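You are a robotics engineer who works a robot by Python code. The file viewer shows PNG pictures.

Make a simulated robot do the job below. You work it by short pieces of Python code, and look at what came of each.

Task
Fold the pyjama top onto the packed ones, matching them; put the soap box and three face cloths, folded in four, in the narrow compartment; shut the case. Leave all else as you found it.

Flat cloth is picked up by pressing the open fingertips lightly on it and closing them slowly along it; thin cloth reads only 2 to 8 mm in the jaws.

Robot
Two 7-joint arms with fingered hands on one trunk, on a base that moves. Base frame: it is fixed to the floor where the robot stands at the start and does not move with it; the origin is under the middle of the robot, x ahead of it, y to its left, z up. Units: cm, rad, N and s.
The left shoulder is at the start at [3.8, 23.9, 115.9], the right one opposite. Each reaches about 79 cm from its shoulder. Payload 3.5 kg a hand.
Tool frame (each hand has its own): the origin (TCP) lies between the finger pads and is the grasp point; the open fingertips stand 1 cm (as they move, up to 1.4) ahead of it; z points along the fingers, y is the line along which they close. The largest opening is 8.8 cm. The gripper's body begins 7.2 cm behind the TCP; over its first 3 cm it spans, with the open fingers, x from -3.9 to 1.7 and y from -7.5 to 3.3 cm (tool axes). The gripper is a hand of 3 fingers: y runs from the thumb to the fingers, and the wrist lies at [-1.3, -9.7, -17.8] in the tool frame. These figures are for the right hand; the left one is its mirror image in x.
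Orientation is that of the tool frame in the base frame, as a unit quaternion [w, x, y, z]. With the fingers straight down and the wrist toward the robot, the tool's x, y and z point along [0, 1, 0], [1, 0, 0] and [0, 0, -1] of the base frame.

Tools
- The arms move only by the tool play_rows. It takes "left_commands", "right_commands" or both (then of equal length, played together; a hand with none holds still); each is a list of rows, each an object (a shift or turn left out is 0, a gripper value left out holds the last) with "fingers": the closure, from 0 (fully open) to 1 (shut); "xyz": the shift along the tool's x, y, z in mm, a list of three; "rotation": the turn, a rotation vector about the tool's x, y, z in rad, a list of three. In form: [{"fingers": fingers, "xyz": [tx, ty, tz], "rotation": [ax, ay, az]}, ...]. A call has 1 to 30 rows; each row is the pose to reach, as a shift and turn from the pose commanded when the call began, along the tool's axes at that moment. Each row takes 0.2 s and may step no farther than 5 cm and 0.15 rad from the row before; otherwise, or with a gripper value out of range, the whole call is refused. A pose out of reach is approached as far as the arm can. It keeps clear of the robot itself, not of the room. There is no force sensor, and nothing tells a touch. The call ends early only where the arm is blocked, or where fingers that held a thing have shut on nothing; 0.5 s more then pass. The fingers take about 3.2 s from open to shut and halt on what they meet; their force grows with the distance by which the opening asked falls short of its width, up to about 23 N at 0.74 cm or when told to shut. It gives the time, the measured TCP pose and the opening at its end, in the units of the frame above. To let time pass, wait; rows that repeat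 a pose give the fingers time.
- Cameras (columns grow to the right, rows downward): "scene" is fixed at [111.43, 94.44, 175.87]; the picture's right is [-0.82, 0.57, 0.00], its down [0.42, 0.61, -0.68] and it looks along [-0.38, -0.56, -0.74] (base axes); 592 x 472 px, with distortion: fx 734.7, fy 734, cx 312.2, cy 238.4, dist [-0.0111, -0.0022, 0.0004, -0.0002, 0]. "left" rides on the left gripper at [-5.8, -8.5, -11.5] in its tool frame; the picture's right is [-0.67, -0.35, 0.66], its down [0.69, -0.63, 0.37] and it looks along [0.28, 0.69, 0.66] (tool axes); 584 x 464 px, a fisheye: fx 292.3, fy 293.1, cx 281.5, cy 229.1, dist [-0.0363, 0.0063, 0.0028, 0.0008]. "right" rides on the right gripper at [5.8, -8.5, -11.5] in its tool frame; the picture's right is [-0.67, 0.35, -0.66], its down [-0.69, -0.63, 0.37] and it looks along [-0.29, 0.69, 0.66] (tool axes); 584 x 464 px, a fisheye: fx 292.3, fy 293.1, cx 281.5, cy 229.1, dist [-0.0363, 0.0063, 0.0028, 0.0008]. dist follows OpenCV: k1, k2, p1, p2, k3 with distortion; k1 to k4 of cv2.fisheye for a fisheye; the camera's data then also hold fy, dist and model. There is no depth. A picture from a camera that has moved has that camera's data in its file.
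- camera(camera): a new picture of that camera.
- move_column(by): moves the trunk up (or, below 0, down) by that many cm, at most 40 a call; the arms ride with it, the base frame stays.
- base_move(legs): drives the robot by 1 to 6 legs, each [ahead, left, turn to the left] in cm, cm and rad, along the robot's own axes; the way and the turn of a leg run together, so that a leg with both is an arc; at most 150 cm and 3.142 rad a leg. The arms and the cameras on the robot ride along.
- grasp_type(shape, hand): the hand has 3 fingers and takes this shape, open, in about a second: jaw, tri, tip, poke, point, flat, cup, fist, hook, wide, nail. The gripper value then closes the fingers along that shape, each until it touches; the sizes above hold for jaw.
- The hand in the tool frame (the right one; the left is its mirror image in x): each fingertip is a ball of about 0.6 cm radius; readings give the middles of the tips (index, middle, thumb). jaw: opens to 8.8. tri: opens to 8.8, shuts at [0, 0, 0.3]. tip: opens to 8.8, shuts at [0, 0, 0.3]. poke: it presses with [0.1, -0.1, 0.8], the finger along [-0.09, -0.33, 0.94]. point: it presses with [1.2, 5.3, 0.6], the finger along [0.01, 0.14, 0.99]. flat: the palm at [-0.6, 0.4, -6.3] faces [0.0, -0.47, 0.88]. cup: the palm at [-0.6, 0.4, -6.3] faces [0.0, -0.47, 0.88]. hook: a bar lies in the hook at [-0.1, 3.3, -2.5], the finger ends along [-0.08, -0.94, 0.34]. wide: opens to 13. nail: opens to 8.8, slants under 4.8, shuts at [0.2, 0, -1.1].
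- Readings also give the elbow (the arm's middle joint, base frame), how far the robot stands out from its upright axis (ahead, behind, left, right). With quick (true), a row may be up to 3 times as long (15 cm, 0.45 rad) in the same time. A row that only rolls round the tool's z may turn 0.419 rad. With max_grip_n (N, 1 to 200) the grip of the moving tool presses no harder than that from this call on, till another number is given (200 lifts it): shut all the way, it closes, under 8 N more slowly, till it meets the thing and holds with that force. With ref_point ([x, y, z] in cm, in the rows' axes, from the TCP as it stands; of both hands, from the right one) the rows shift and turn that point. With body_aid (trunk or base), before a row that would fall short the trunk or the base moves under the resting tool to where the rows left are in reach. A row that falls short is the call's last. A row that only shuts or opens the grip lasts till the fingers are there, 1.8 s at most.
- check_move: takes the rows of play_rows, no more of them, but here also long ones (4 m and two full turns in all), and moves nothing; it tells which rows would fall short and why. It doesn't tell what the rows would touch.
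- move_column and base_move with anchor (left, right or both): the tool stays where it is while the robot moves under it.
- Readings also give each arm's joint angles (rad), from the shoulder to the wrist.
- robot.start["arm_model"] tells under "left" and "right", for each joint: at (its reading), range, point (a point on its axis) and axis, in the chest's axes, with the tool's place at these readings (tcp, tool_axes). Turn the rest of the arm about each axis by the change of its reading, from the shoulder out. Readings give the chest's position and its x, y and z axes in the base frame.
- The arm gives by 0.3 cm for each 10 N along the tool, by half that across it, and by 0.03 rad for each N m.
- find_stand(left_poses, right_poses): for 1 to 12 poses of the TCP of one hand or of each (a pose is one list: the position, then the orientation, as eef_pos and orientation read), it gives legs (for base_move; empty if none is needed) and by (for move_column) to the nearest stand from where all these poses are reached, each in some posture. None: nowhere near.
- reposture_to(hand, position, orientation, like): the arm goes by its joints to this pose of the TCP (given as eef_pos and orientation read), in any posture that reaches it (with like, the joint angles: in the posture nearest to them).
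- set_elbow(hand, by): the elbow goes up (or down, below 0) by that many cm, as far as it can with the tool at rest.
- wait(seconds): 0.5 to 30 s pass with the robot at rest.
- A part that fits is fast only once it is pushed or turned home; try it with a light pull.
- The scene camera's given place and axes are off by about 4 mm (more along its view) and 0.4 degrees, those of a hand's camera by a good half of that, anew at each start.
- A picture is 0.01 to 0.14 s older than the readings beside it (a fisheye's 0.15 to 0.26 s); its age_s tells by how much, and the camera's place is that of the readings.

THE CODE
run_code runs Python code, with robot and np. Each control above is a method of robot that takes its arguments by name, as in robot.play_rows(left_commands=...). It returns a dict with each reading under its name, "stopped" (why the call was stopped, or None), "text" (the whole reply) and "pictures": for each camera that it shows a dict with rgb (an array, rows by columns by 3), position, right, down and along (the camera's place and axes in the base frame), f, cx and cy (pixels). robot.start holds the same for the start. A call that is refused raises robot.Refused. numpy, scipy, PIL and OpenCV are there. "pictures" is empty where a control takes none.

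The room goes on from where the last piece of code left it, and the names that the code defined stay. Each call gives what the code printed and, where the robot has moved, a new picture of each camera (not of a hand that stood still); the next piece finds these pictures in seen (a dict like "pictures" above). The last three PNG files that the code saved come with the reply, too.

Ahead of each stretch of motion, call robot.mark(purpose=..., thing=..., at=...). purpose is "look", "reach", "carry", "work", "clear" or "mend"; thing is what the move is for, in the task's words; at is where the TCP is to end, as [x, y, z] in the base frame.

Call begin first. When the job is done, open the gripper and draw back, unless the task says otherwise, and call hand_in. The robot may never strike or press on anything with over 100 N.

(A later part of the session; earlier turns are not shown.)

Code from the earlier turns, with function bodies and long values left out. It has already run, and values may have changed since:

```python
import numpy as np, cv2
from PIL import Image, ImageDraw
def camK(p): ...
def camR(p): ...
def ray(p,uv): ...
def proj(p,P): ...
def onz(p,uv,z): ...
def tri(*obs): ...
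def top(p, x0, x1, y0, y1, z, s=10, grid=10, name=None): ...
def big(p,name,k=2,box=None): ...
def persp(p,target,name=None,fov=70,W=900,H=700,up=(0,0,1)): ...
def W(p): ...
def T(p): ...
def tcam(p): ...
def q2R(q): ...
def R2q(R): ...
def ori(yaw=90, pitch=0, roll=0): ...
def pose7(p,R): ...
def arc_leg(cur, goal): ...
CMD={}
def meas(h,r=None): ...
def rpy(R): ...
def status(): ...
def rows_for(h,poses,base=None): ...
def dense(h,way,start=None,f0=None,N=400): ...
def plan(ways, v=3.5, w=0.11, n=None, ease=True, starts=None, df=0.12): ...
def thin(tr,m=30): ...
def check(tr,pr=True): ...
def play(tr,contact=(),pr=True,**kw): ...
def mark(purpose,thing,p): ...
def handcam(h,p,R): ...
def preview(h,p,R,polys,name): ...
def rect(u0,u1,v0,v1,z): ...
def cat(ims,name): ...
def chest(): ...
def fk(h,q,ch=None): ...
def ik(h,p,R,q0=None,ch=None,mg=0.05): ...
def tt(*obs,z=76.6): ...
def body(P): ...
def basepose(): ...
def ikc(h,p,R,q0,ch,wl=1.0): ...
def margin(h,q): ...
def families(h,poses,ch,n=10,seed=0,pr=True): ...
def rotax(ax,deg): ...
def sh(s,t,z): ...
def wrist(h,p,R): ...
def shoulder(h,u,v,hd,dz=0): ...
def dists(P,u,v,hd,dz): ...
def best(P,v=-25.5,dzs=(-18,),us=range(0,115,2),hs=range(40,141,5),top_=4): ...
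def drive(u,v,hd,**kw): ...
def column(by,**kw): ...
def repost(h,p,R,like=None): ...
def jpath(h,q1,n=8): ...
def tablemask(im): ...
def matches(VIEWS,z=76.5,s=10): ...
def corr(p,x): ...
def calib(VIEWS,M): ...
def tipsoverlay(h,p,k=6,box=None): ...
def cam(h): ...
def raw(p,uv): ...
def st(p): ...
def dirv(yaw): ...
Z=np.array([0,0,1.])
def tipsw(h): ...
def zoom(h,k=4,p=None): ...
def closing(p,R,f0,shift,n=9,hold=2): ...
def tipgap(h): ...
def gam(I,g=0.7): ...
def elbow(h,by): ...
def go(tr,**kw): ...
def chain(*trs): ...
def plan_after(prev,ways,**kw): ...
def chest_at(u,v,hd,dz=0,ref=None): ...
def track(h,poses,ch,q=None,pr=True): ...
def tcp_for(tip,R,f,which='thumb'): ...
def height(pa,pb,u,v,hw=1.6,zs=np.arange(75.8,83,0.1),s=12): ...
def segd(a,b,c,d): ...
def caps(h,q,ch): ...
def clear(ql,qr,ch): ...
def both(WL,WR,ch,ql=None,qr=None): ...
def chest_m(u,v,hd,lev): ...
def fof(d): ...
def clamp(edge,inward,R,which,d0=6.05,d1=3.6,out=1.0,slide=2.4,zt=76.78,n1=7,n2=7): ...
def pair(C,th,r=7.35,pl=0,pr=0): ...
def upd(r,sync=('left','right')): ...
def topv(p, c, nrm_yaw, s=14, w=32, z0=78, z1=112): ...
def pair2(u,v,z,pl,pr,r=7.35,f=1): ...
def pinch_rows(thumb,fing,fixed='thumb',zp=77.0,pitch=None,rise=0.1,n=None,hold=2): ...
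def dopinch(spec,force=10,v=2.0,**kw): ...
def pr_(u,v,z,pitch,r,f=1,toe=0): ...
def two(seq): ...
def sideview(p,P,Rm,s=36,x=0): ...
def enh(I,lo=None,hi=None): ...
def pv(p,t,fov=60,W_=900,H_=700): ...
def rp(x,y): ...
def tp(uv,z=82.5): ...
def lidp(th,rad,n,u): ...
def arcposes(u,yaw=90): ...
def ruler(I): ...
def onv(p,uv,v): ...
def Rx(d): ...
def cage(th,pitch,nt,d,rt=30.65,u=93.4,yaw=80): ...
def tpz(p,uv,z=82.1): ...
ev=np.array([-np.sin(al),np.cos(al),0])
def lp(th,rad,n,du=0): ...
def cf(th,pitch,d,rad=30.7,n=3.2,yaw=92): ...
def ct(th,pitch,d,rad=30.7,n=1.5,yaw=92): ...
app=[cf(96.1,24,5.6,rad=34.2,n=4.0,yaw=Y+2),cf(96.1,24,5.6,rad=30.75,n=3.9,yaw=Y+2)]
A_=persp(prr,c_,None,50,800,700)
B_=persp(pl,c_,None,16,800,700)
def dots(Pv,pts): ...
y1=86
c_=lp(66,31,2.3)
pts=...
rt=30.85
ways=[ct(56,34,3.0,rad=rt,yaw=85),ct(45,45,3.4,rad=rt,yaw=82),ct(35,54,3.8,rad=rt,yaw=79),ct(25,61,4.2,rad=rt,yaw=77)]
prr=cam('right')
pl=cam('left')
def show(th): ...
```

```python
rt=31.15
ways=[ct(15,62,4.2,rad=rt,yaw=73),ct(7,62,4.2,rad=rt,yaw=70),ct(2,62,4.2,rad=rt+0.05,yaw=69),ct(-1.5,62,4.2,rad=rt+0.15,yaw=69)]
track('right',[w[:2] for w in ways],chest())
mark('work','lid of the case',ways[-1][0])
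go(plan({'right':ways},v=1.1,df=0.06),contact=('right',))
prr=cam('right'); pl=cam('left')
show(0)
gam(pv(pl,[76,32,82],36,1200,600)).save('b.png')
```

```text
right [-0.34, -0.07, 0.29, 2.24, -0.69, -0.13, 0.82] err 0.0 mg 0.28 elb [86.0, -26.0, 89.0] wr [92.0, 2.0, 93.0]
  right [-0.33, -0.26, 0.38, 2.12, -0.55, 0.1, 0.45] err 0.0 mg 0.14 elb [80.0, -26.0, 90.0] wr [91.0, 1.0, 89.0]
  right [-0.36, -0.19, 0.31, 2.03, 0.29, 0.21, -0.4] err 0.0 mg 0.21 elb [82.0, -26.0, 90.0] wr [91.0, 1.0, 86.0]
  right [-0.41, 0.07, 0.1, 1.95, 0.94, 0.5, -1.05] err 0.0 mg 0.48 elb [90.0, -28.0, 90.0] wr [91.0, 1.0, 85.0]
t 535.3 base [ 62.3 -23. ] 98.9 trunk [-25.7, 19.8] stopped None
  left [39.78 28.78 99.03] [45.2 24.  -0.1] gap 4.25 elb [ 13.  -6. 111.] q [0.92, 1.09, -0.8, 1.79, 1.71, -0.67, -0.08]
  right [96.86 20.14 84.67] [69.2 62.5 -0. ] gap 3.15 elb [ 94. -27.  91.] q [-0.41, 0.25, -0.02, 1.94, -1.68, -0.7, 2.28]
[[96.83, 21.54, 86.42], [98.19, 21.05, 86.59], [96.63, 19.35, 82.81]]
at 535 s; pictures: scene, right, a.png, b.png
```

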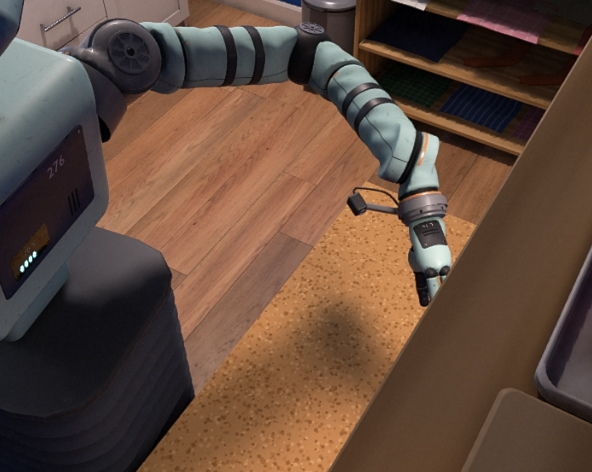

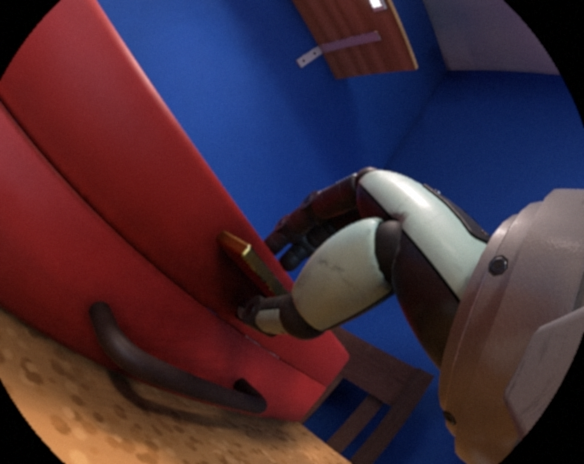

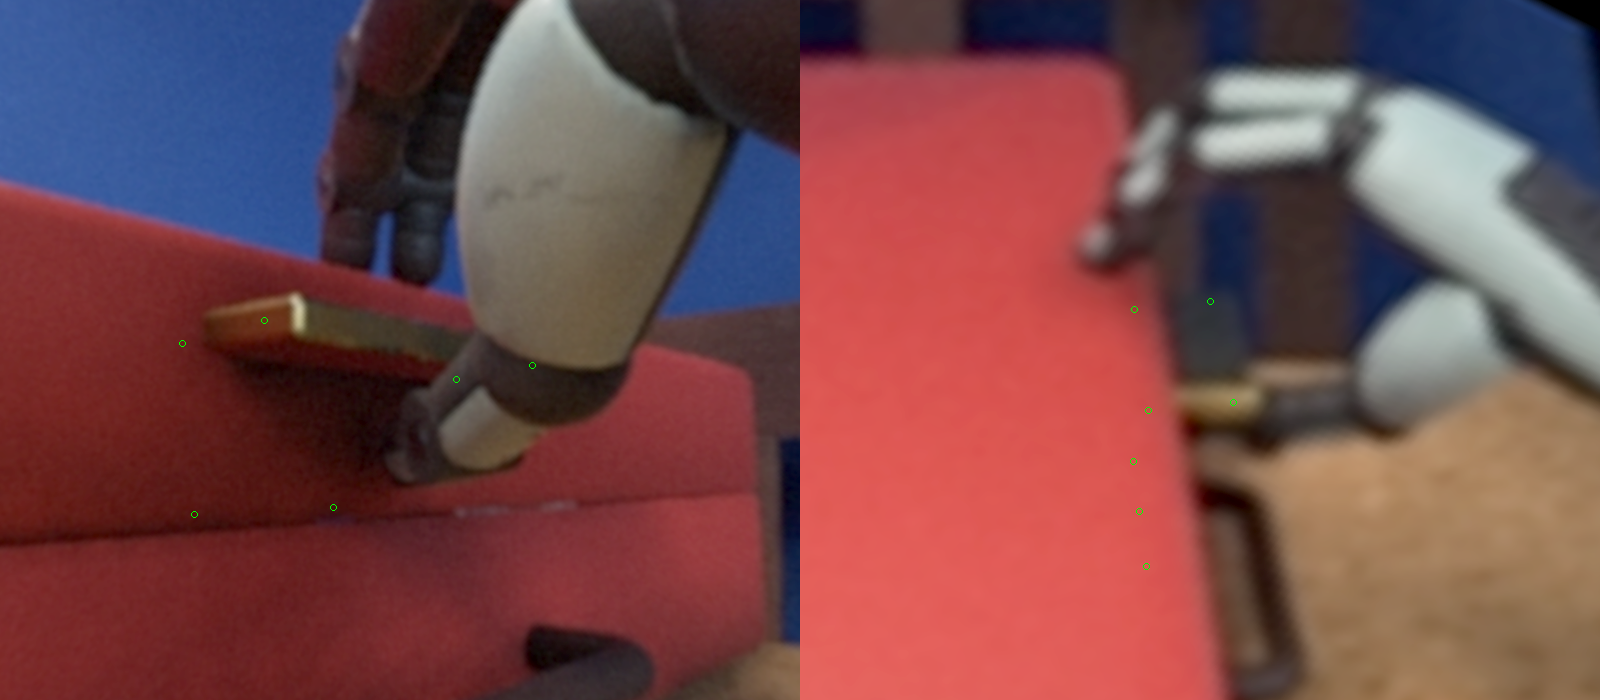

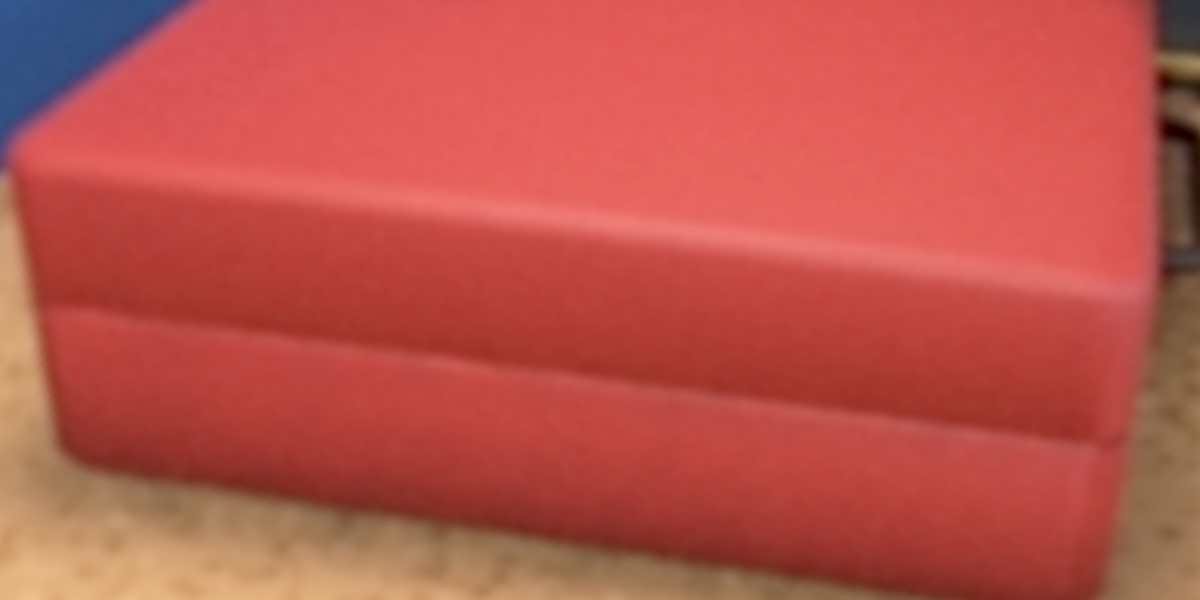

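```python
P=CMD['right'][0].copy(); Rc=CMD['right'][1].copy()
mark('clear','lid of the case',P-4*ev)
go(plan({'right':[(P-0.8*ev+0.3*Z,Rc,0.62),(P-4.2*ev+0.3*Z,Rc,0.62)]},v=1.6),contact=('right',))
prr=cam('right'); pl=cam('left')
gam(pv(prr,[100,21,82.2],60,1300,600)).save('b.png')
mark('mend','case',(88,18,80.8))
Rp=ori(80,50)
tr=plan({'right':[([92,14.8,84],ori(74,56),0.8),([87.8,15.8,80.9],Rp,1)]},v=1.8)
track('right',[(p,R) for p,R,f in tr['right']][::2]+[(np.array([85.6,24.3,80.9]),ori(78,50))],chest())
go(tr,max_grip_n=12)
prr=cam('right'); pl=cam('left')
gam(top(pl,62,122,10,62,86.6,s=15,grid=5)).save('a.png')
gam(pv(prr,[88,19,81],70,1000,700)).save('c.png')
```

```text
t 536.8 base [ 62.3 -23. ] 98.9 trunk [-25.7, 19.8] stopped None
  left [39.83 28.83 99.03] [45.2 24.  -0.1] gap 4.25 elb [ 13.  -6. 111.] q [0.92, 1.09, -0.8, 1.79, 1.71, -0.67, -0.08]
  right [97.52 16.05 84.84] [69.2 62.3 -0. ] gap 3.29 elb [ 95. -31.  93.] q [-0.55, 0.28, -0.05, 2.01, -1.72, -0.74, 2.38]
  right [-0.54, 0.41, -0.17, 2.04, -1.51, -0.91, 2.32] err 0.0 mg 0.47 elb [99.0, -30.0, 95.0] wr [91.0, -4.0, 85.0]
  right [-0.54, 0.46, -0.26, 2.09, -1.42, -0.95, 2.23] err 0.0 mg 0.43 elb [100.0, -30.0, 95.0] wr [89.0, -5.0, 86.0]
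  right [-0.51, 0.48, -0.34, 2.1, -1.34, -0.95, 2.14] err 0.0 mg 0.41 elb [100.0, -29.0, 95.0] wr [87.0, -5.0, 86.0]
  right [-0.46, 0.49, -0.39, 2.07, -1.28, -0.91, 2.08] err 0.0 mg 0.44 elb [100.0, -27.0, 94.0] wr [86.0, -4.0, 85.0]
  right [-0.2, 0.37, -0.35, 1.9, -1.11, -0.86, 1.86] err 0.0 mg 0.61 elb [96.0, -20.0, 90.0] wr [83.0, 5.0, 85.0]
t 538.9 base [ 62.3 -23. ] 98.9 trunk [-25.7, 19.8] stopped None
  left [39.79 28.82 99.03] [45.2 24.  -0.1] gap 4.25 elb [ 13.  -6. 111.] q [0.92, 1.09, -0.8, 1.79, 1.71, -0.67, -0.08]
  right [87.86 16.1  80.67] [80.2 50.3 -0.2] gap 0.0 elb [ 93. -31.  93.] q [-0.53, 0.21, -0.19, 2.04, -1.59, -0.53, 2.02]
at 539 s; pictures: scene, right, b.png, a.png, c.png
```

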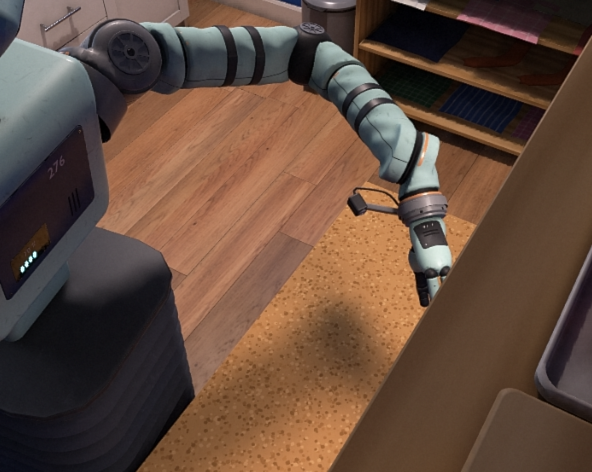

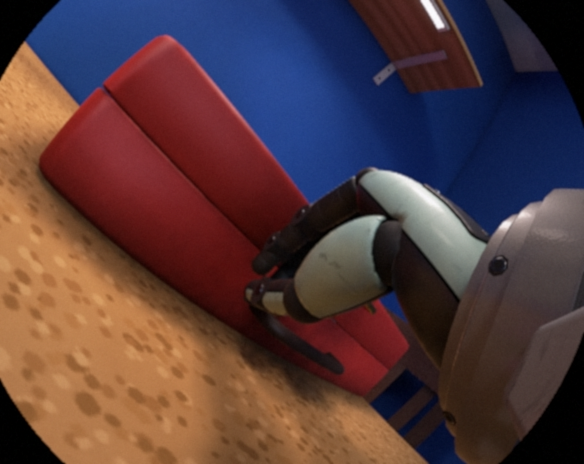

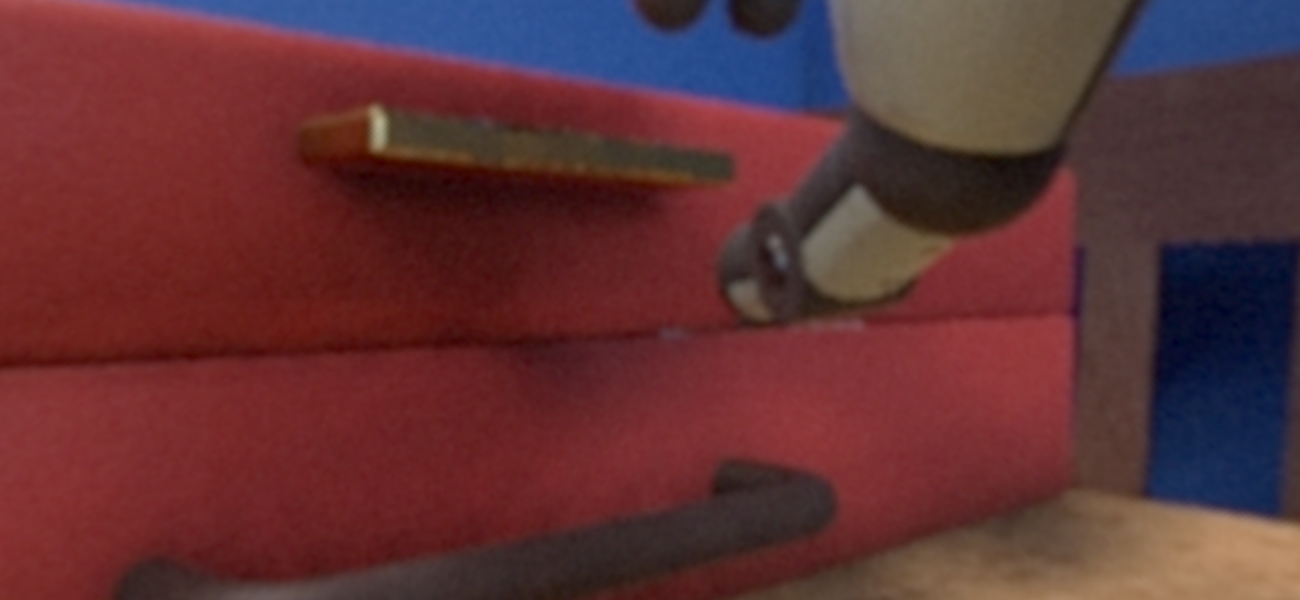

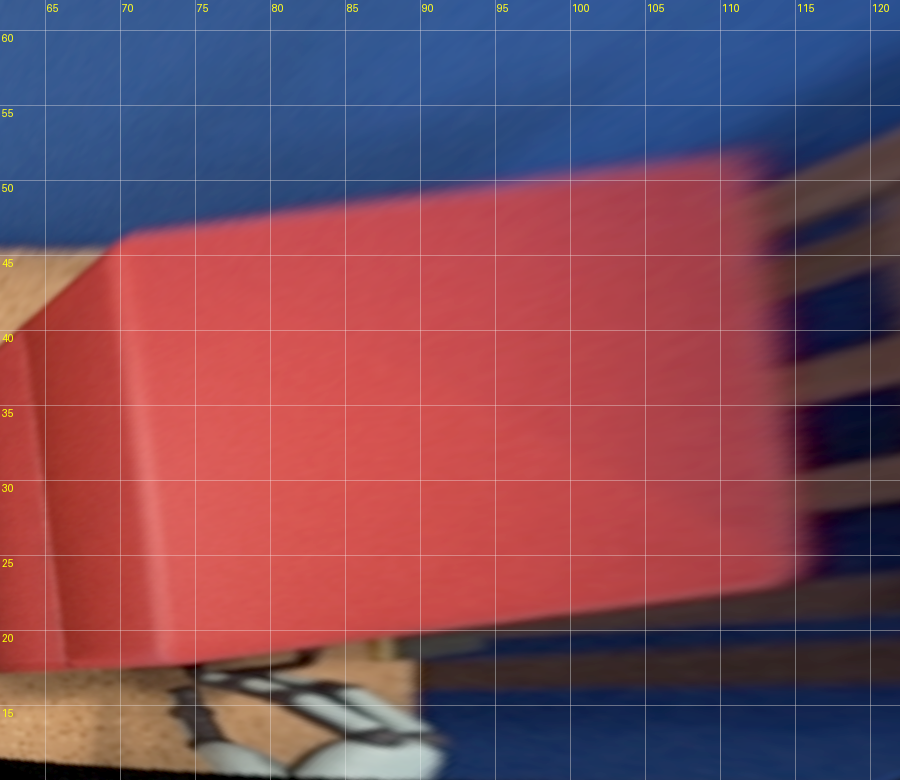

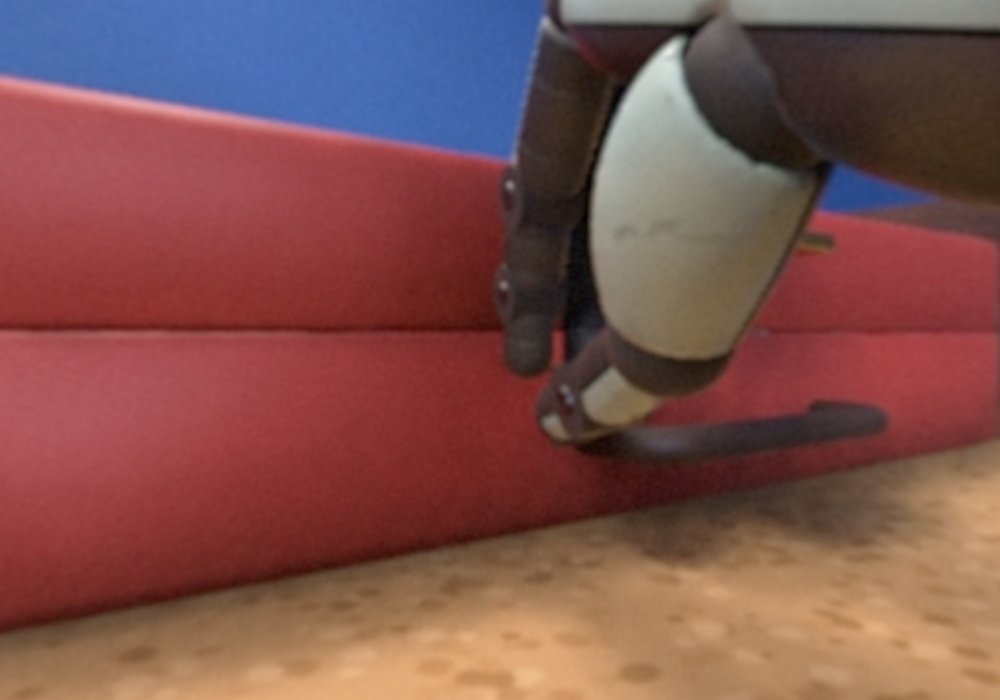

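```python
mark('mend','case',(85.5,24.1,80.8))
go(plan({'right':[([87.7,18.4,80.9],Rp,1),([86.6,21.5,80.9],ori(79,50),1)]},v=0.7),contact=('right',))
pl=cam('left')
gam(top(pl,62,122,10,62,86.6,s=15,grid=5)).save('a.png')
```

```text
t 541.4 base [ 62.3 -23. ] 98.9 trunk [-25.7, 19.8] stopped None
  left [39.81 28.73 99.06] [45.2 24.  -0.1] gap 4.25 elb [ 13.  -6. 111.] q [0.92, 1.09, -0.8, 1.79, 1.72, -0.67, -0.08]
  right [86.62 21.13 80.98] [79.1 49.9 -0.2] gap 0.0 elb [ 93. -25.  90.] q [-0.35, 0.22, -0.2, 1.98, -1.31, -0.6, 1.79]
at 541 s; pictures: scene, right, a.png
```

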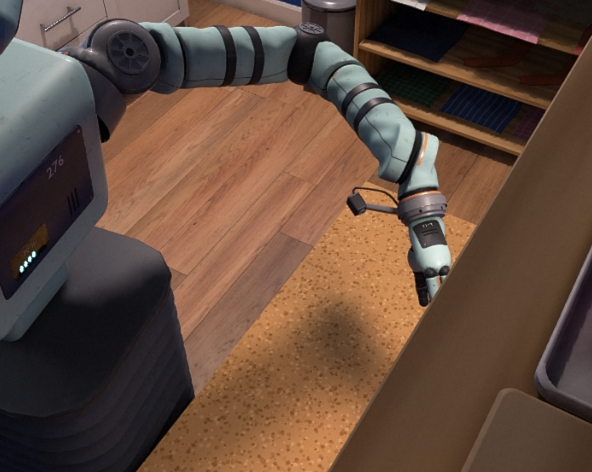

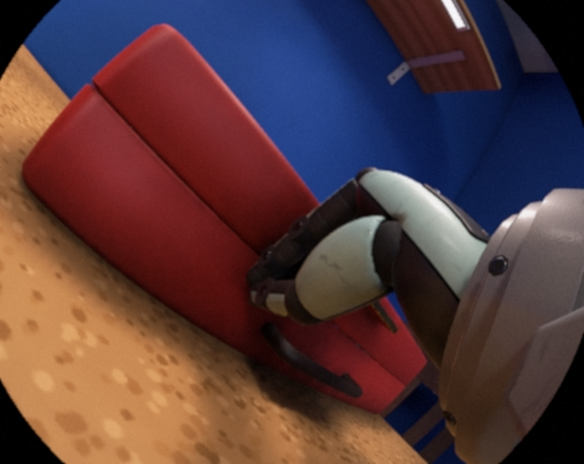

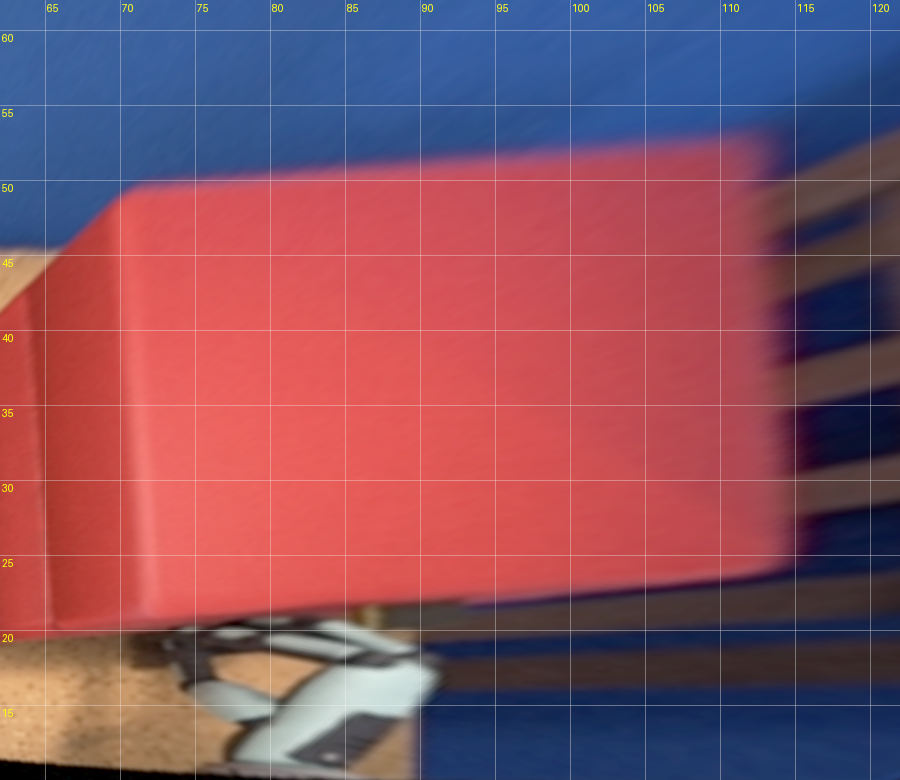

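```python
go(plan({'right':[([85.5,24.9,80.9],ori(78,50),1)]},v=0.7),contact=('right',))
mark('clear','case',(84,19,97))
tr=plan({'right':[([85,21,81.5],ori(78,49),0.9),([84,18.5,87],ori(80,40),0.5),([82,19,96],ori(84,26),0.1)],
         'left':[([39.8,28.8,99],ori(45,24),0.45),([39.8,28.8,99],ori(45,24),0.28),([39.8,28.8,99],ori(45,24),0.1)]},v=2.4)
go(tr,contact=('right',))
pl=cam('left'); prr=cam('right')
cat([gam(top(pl,62,122,10,62,86.6,s=15,grid=5)),gam(top(prr,62,122,10,62,86.6,s=15,grid=5))],'a.png')
cat([gam(pv(pl,[80,36,82],40,900,600)),gam(pv(prr,[93,26,82],80,900,600))],'b.png')
```

```text
t 543.2 base [ 62.3 -23. ] 98.9 trunk [-25.7, 19.8] stopped None
  left [39.78 28.7  99.07] [45.2 24.  -0.1] gap 4.25 elb [ 13.  -6. 111.] q [0.92, 1.09, -0.8, 1.79, 1.72, -0.67, -0.08]
  right [85.45 24.51 80.99] [78.1 50.4  0. ] gap 0.0 elb [ 93. -22.  89.] q [-0.23, 0.23, -0.23, 1.9, -1.23, -0.68, 1.76]
NOT PLAYED: right hand would fall short: row 9, 10, 11 (row 9: joint 4 at its end (1 is at the shoulder); short by 1.9 cm and 0.052 rad; the last pose is in reach with the trunk moved by 5.0 cm; with body_aid the robot looks for a place from which the rows are in reach)
at 543 s; pictures: scene, right, a.png, b.png
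```

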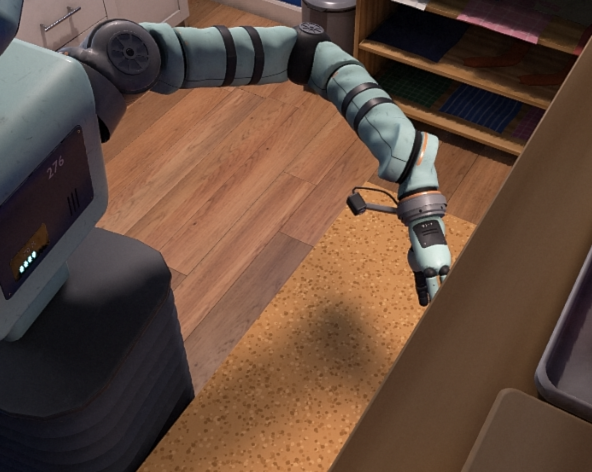

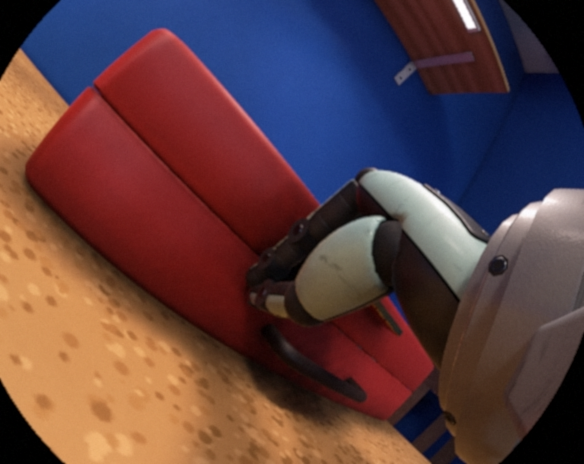

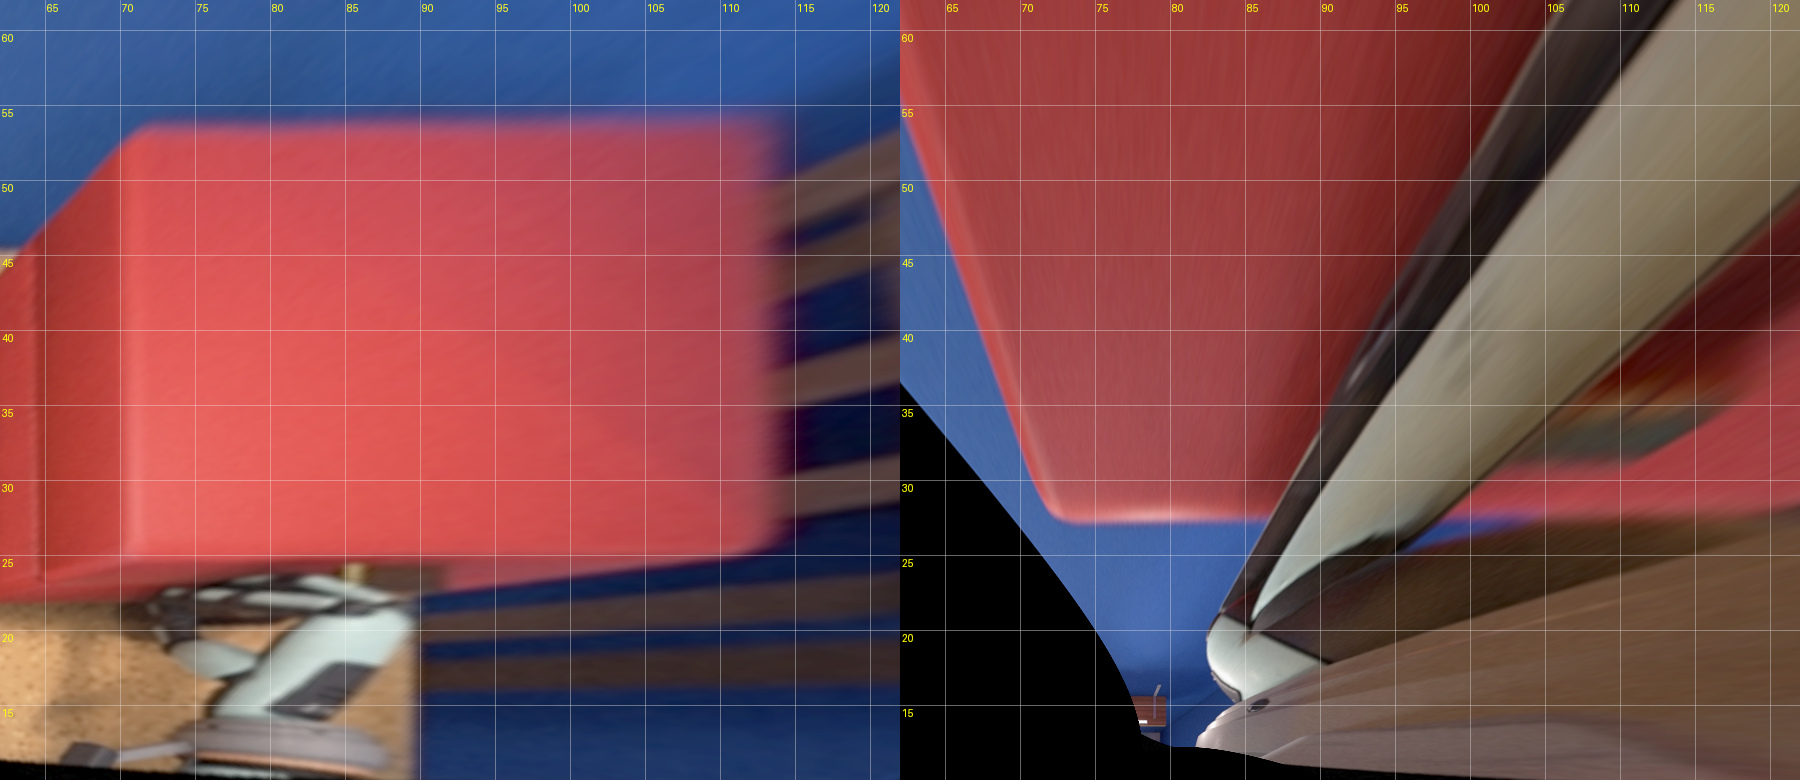

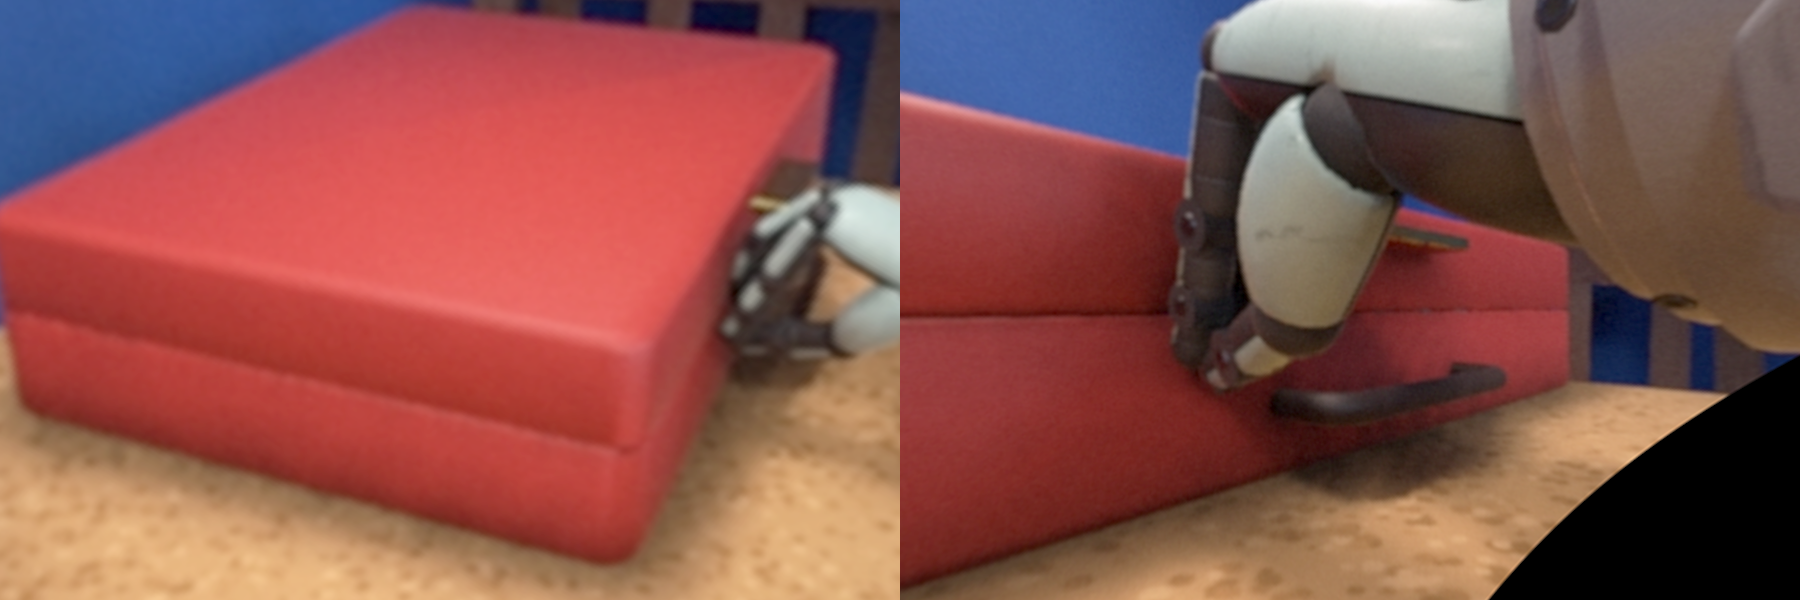

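```python
mark('clear','case',(66,16,91))
Lp=CMD['left'][0].copy(); LR=CMD['left'][1].copy()
tr=plan({'right':[([85,20.5,81.6],ori(79,49),0.92),([78,17,85],ori(88,42),0.55),([66,16.5,90],ori(102,30),0.1)],
         'left':[(Lp,LR,0.45),(Lp,LR,0.28),(Lp,LR,0.1)]},v=2.6)
track('right',[(p,R) for p,R,f in tr['right']][::3]+[tr['right'][-1][:2]],chest())
go(tr,contact=('right',))
pl=cam('left'); prr=cam('right')
cat([gam(pv(pl,[84,36,82],42,900,600)),gam(top(pl,62,122,15,55,86.6,s=15,grid=5))],'b.png')
```

```text
right [-0.23, 0.3, -0.29, 1.92, -1.16, -0.76, 1.79] err 0.0 mg 0.59 elb [95.0, -22.0, 90.0] wr [83.0, 4.0, 85.0]
  right [-0.36, 0.37, -0.39, 2.13, -1.02, -0.83, 1.66] err 0.0 mg 0.39 elb [97.0, -25.0, 91.0] wr [82.0, -1.0, 88.0]
  right [-0.28, 0.39, -0.55, 2.3, -0.67, -1.0, 1.34] err 0.0 mg 0.21 elb [97.0, -23.0, 91.0] wr [77.0, -2.0, 93.0]
  right [-0.13, 0.27, -0.63, 2.37, -0.32, -1.23, 1.05] err 0.0 mg 0.14 elb [93.0, -19.0, 89.0] wr [73.0, -1.0, 99.0]
  right [-0.05, 0.21, -0.66, 2.38, -0.2, -1.35, 0.99] err 0.0 mg 0.14 elb [90.0, -17.0, 88.0] wr [71.0, -0.0, 101.0]
t 546.6 base [ 62.3 -23. ] 98.9 trunk [-25.7, 19.8] stopped None
  left [39.77 28.82 99.02] [45.2 24.  -0.1] gap 7.92 elb [ 13.  -6. 111.] q [0.92, 1.09, -0.8, 1.8, 1.71, -0.67, -0.08]
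  right [66.02 16.55 89.94] [102.   29.9  -0. ] gap 7.96 elb [ 90. -17.  88.] q [-0.07, 0.2, -0.65, 2.39, -0.21, -1.34, 0.97]
at 547 s; pictures: scene, right, left, b.png
```

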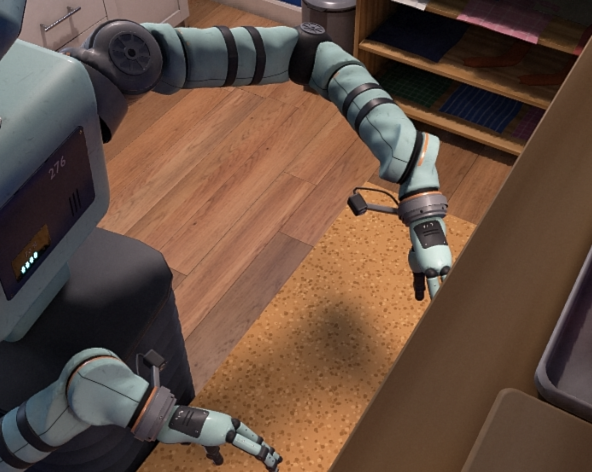

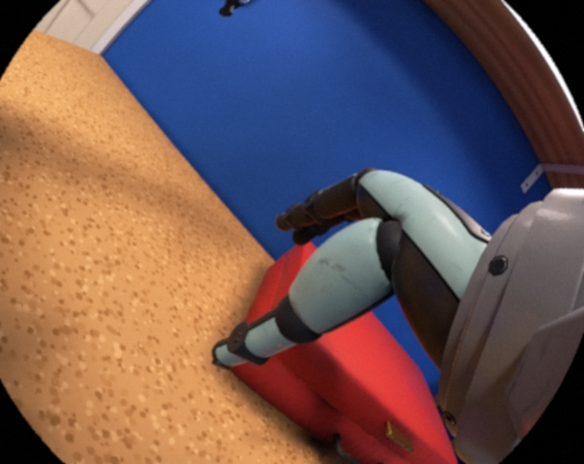

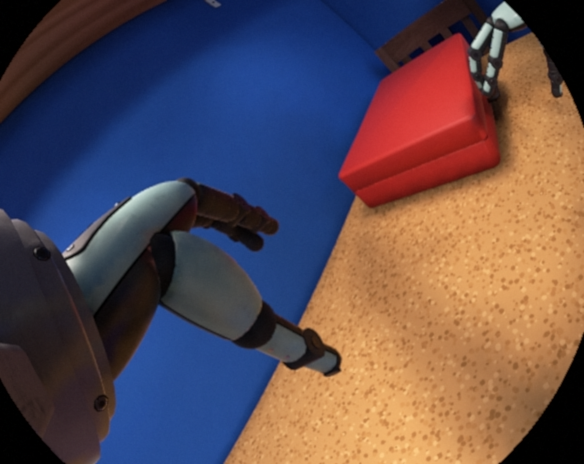

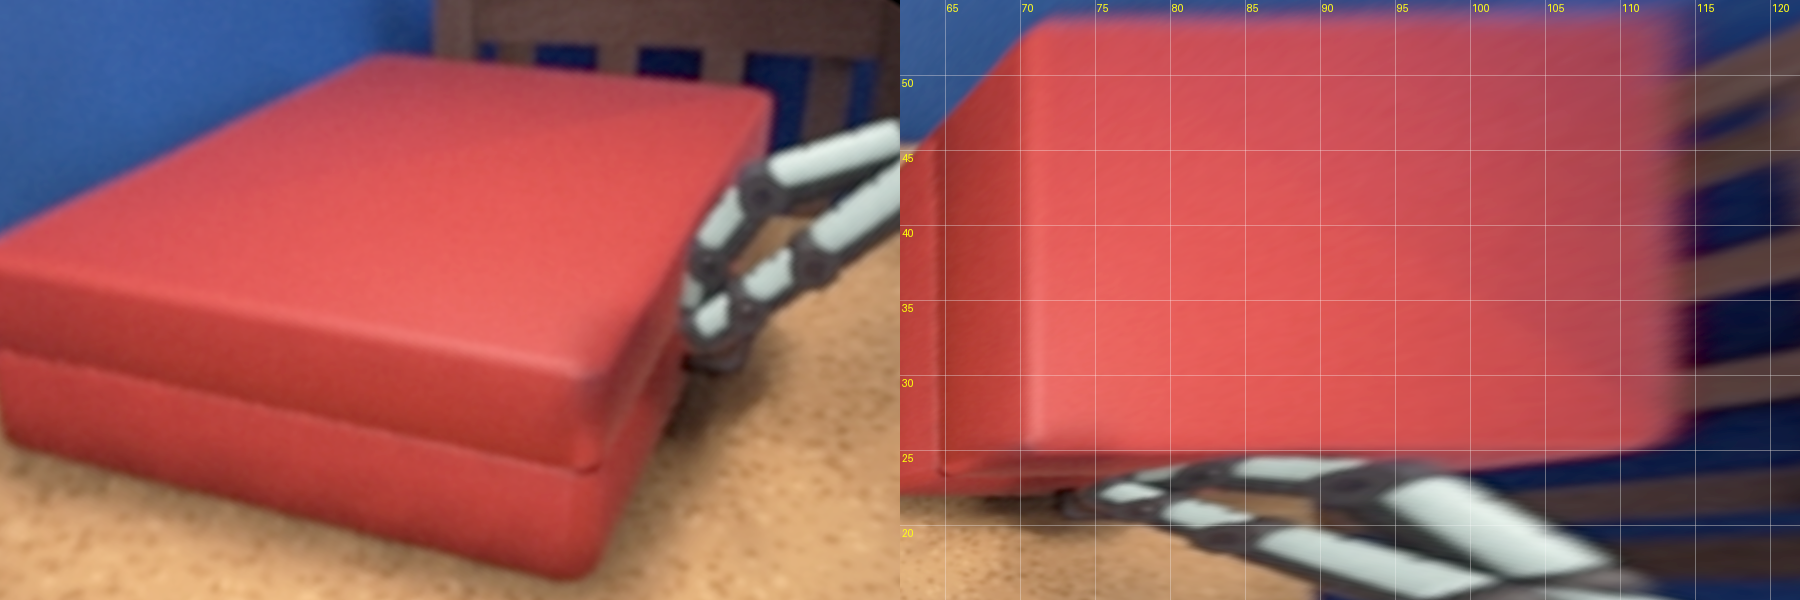

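```python
mark('clear','case',(66,2,90))
drive(62,-37,99)
pl=cam('left'); prr=cam('right')
cat([gam(pv(pl,[90,36,82],42,900,600)),gam(pv(prr,[88,30,82],60,900,600))],'b.png')
```

```text
t 548.4 base [ 62.2 -36.7] 99.2 trunk [-25.6, 19.8] stopped None
  left [39.37 15.09 99.12] [45.2 24.1 -0. ] gap 7.92 elb [ 12. -20. 111.] q [0.92, 1.09, -0.8, 1.8, 1.71, -0.67, -0.08]
  right [65.7   2.82 90.02] [101.9  30.   -0. ] gap 7.96 elb [ 90. -31.  88.] q [-0.07, 0.2, -0.65, 2.39, -0.21, -1.34, 0.97]
at 548 s; pictures: scene, right, left, b.png
```

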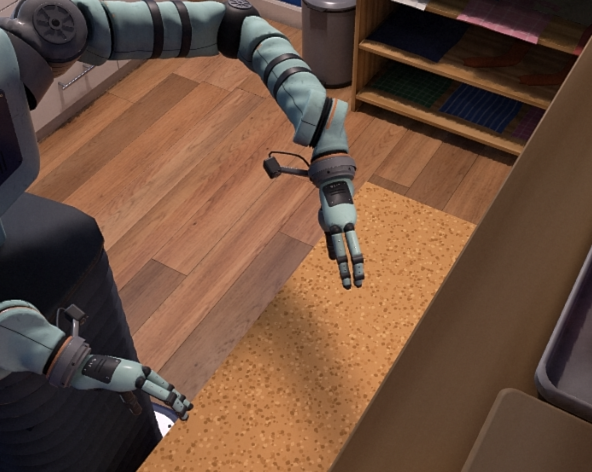

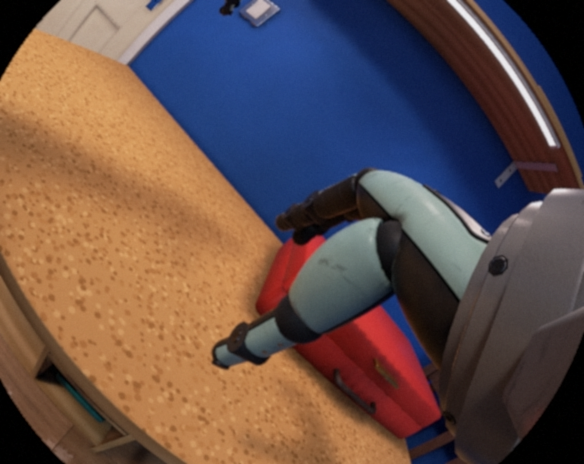

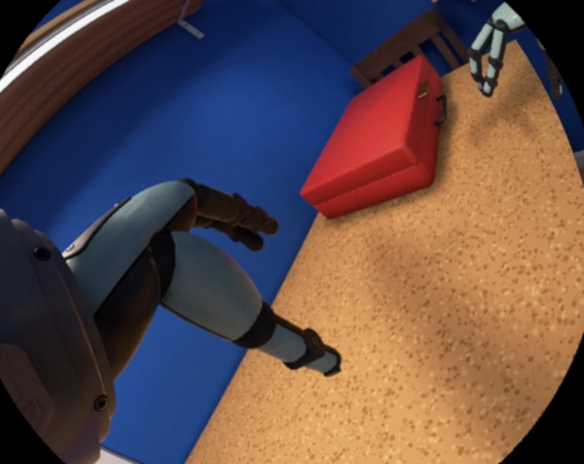

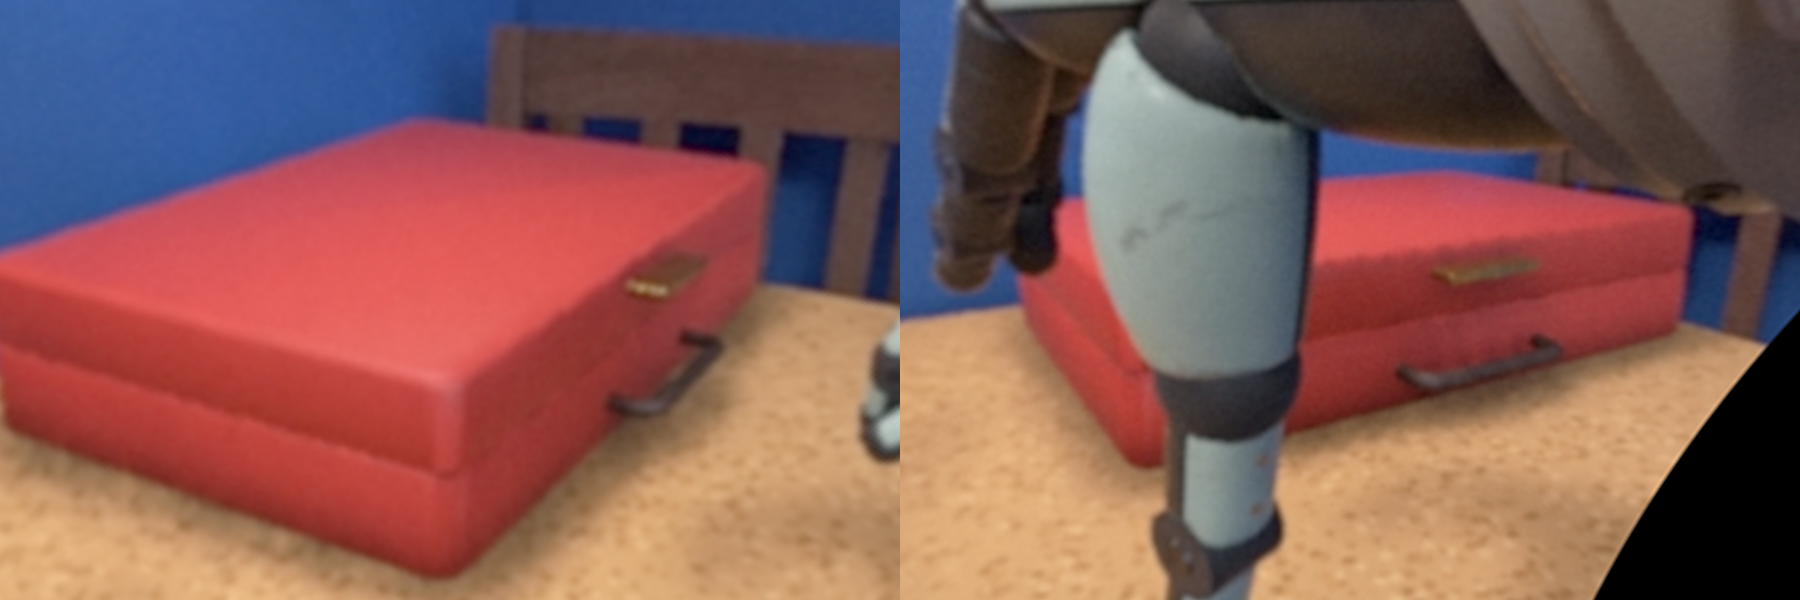

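Request:
hand_in()

```text
Handed in.
```

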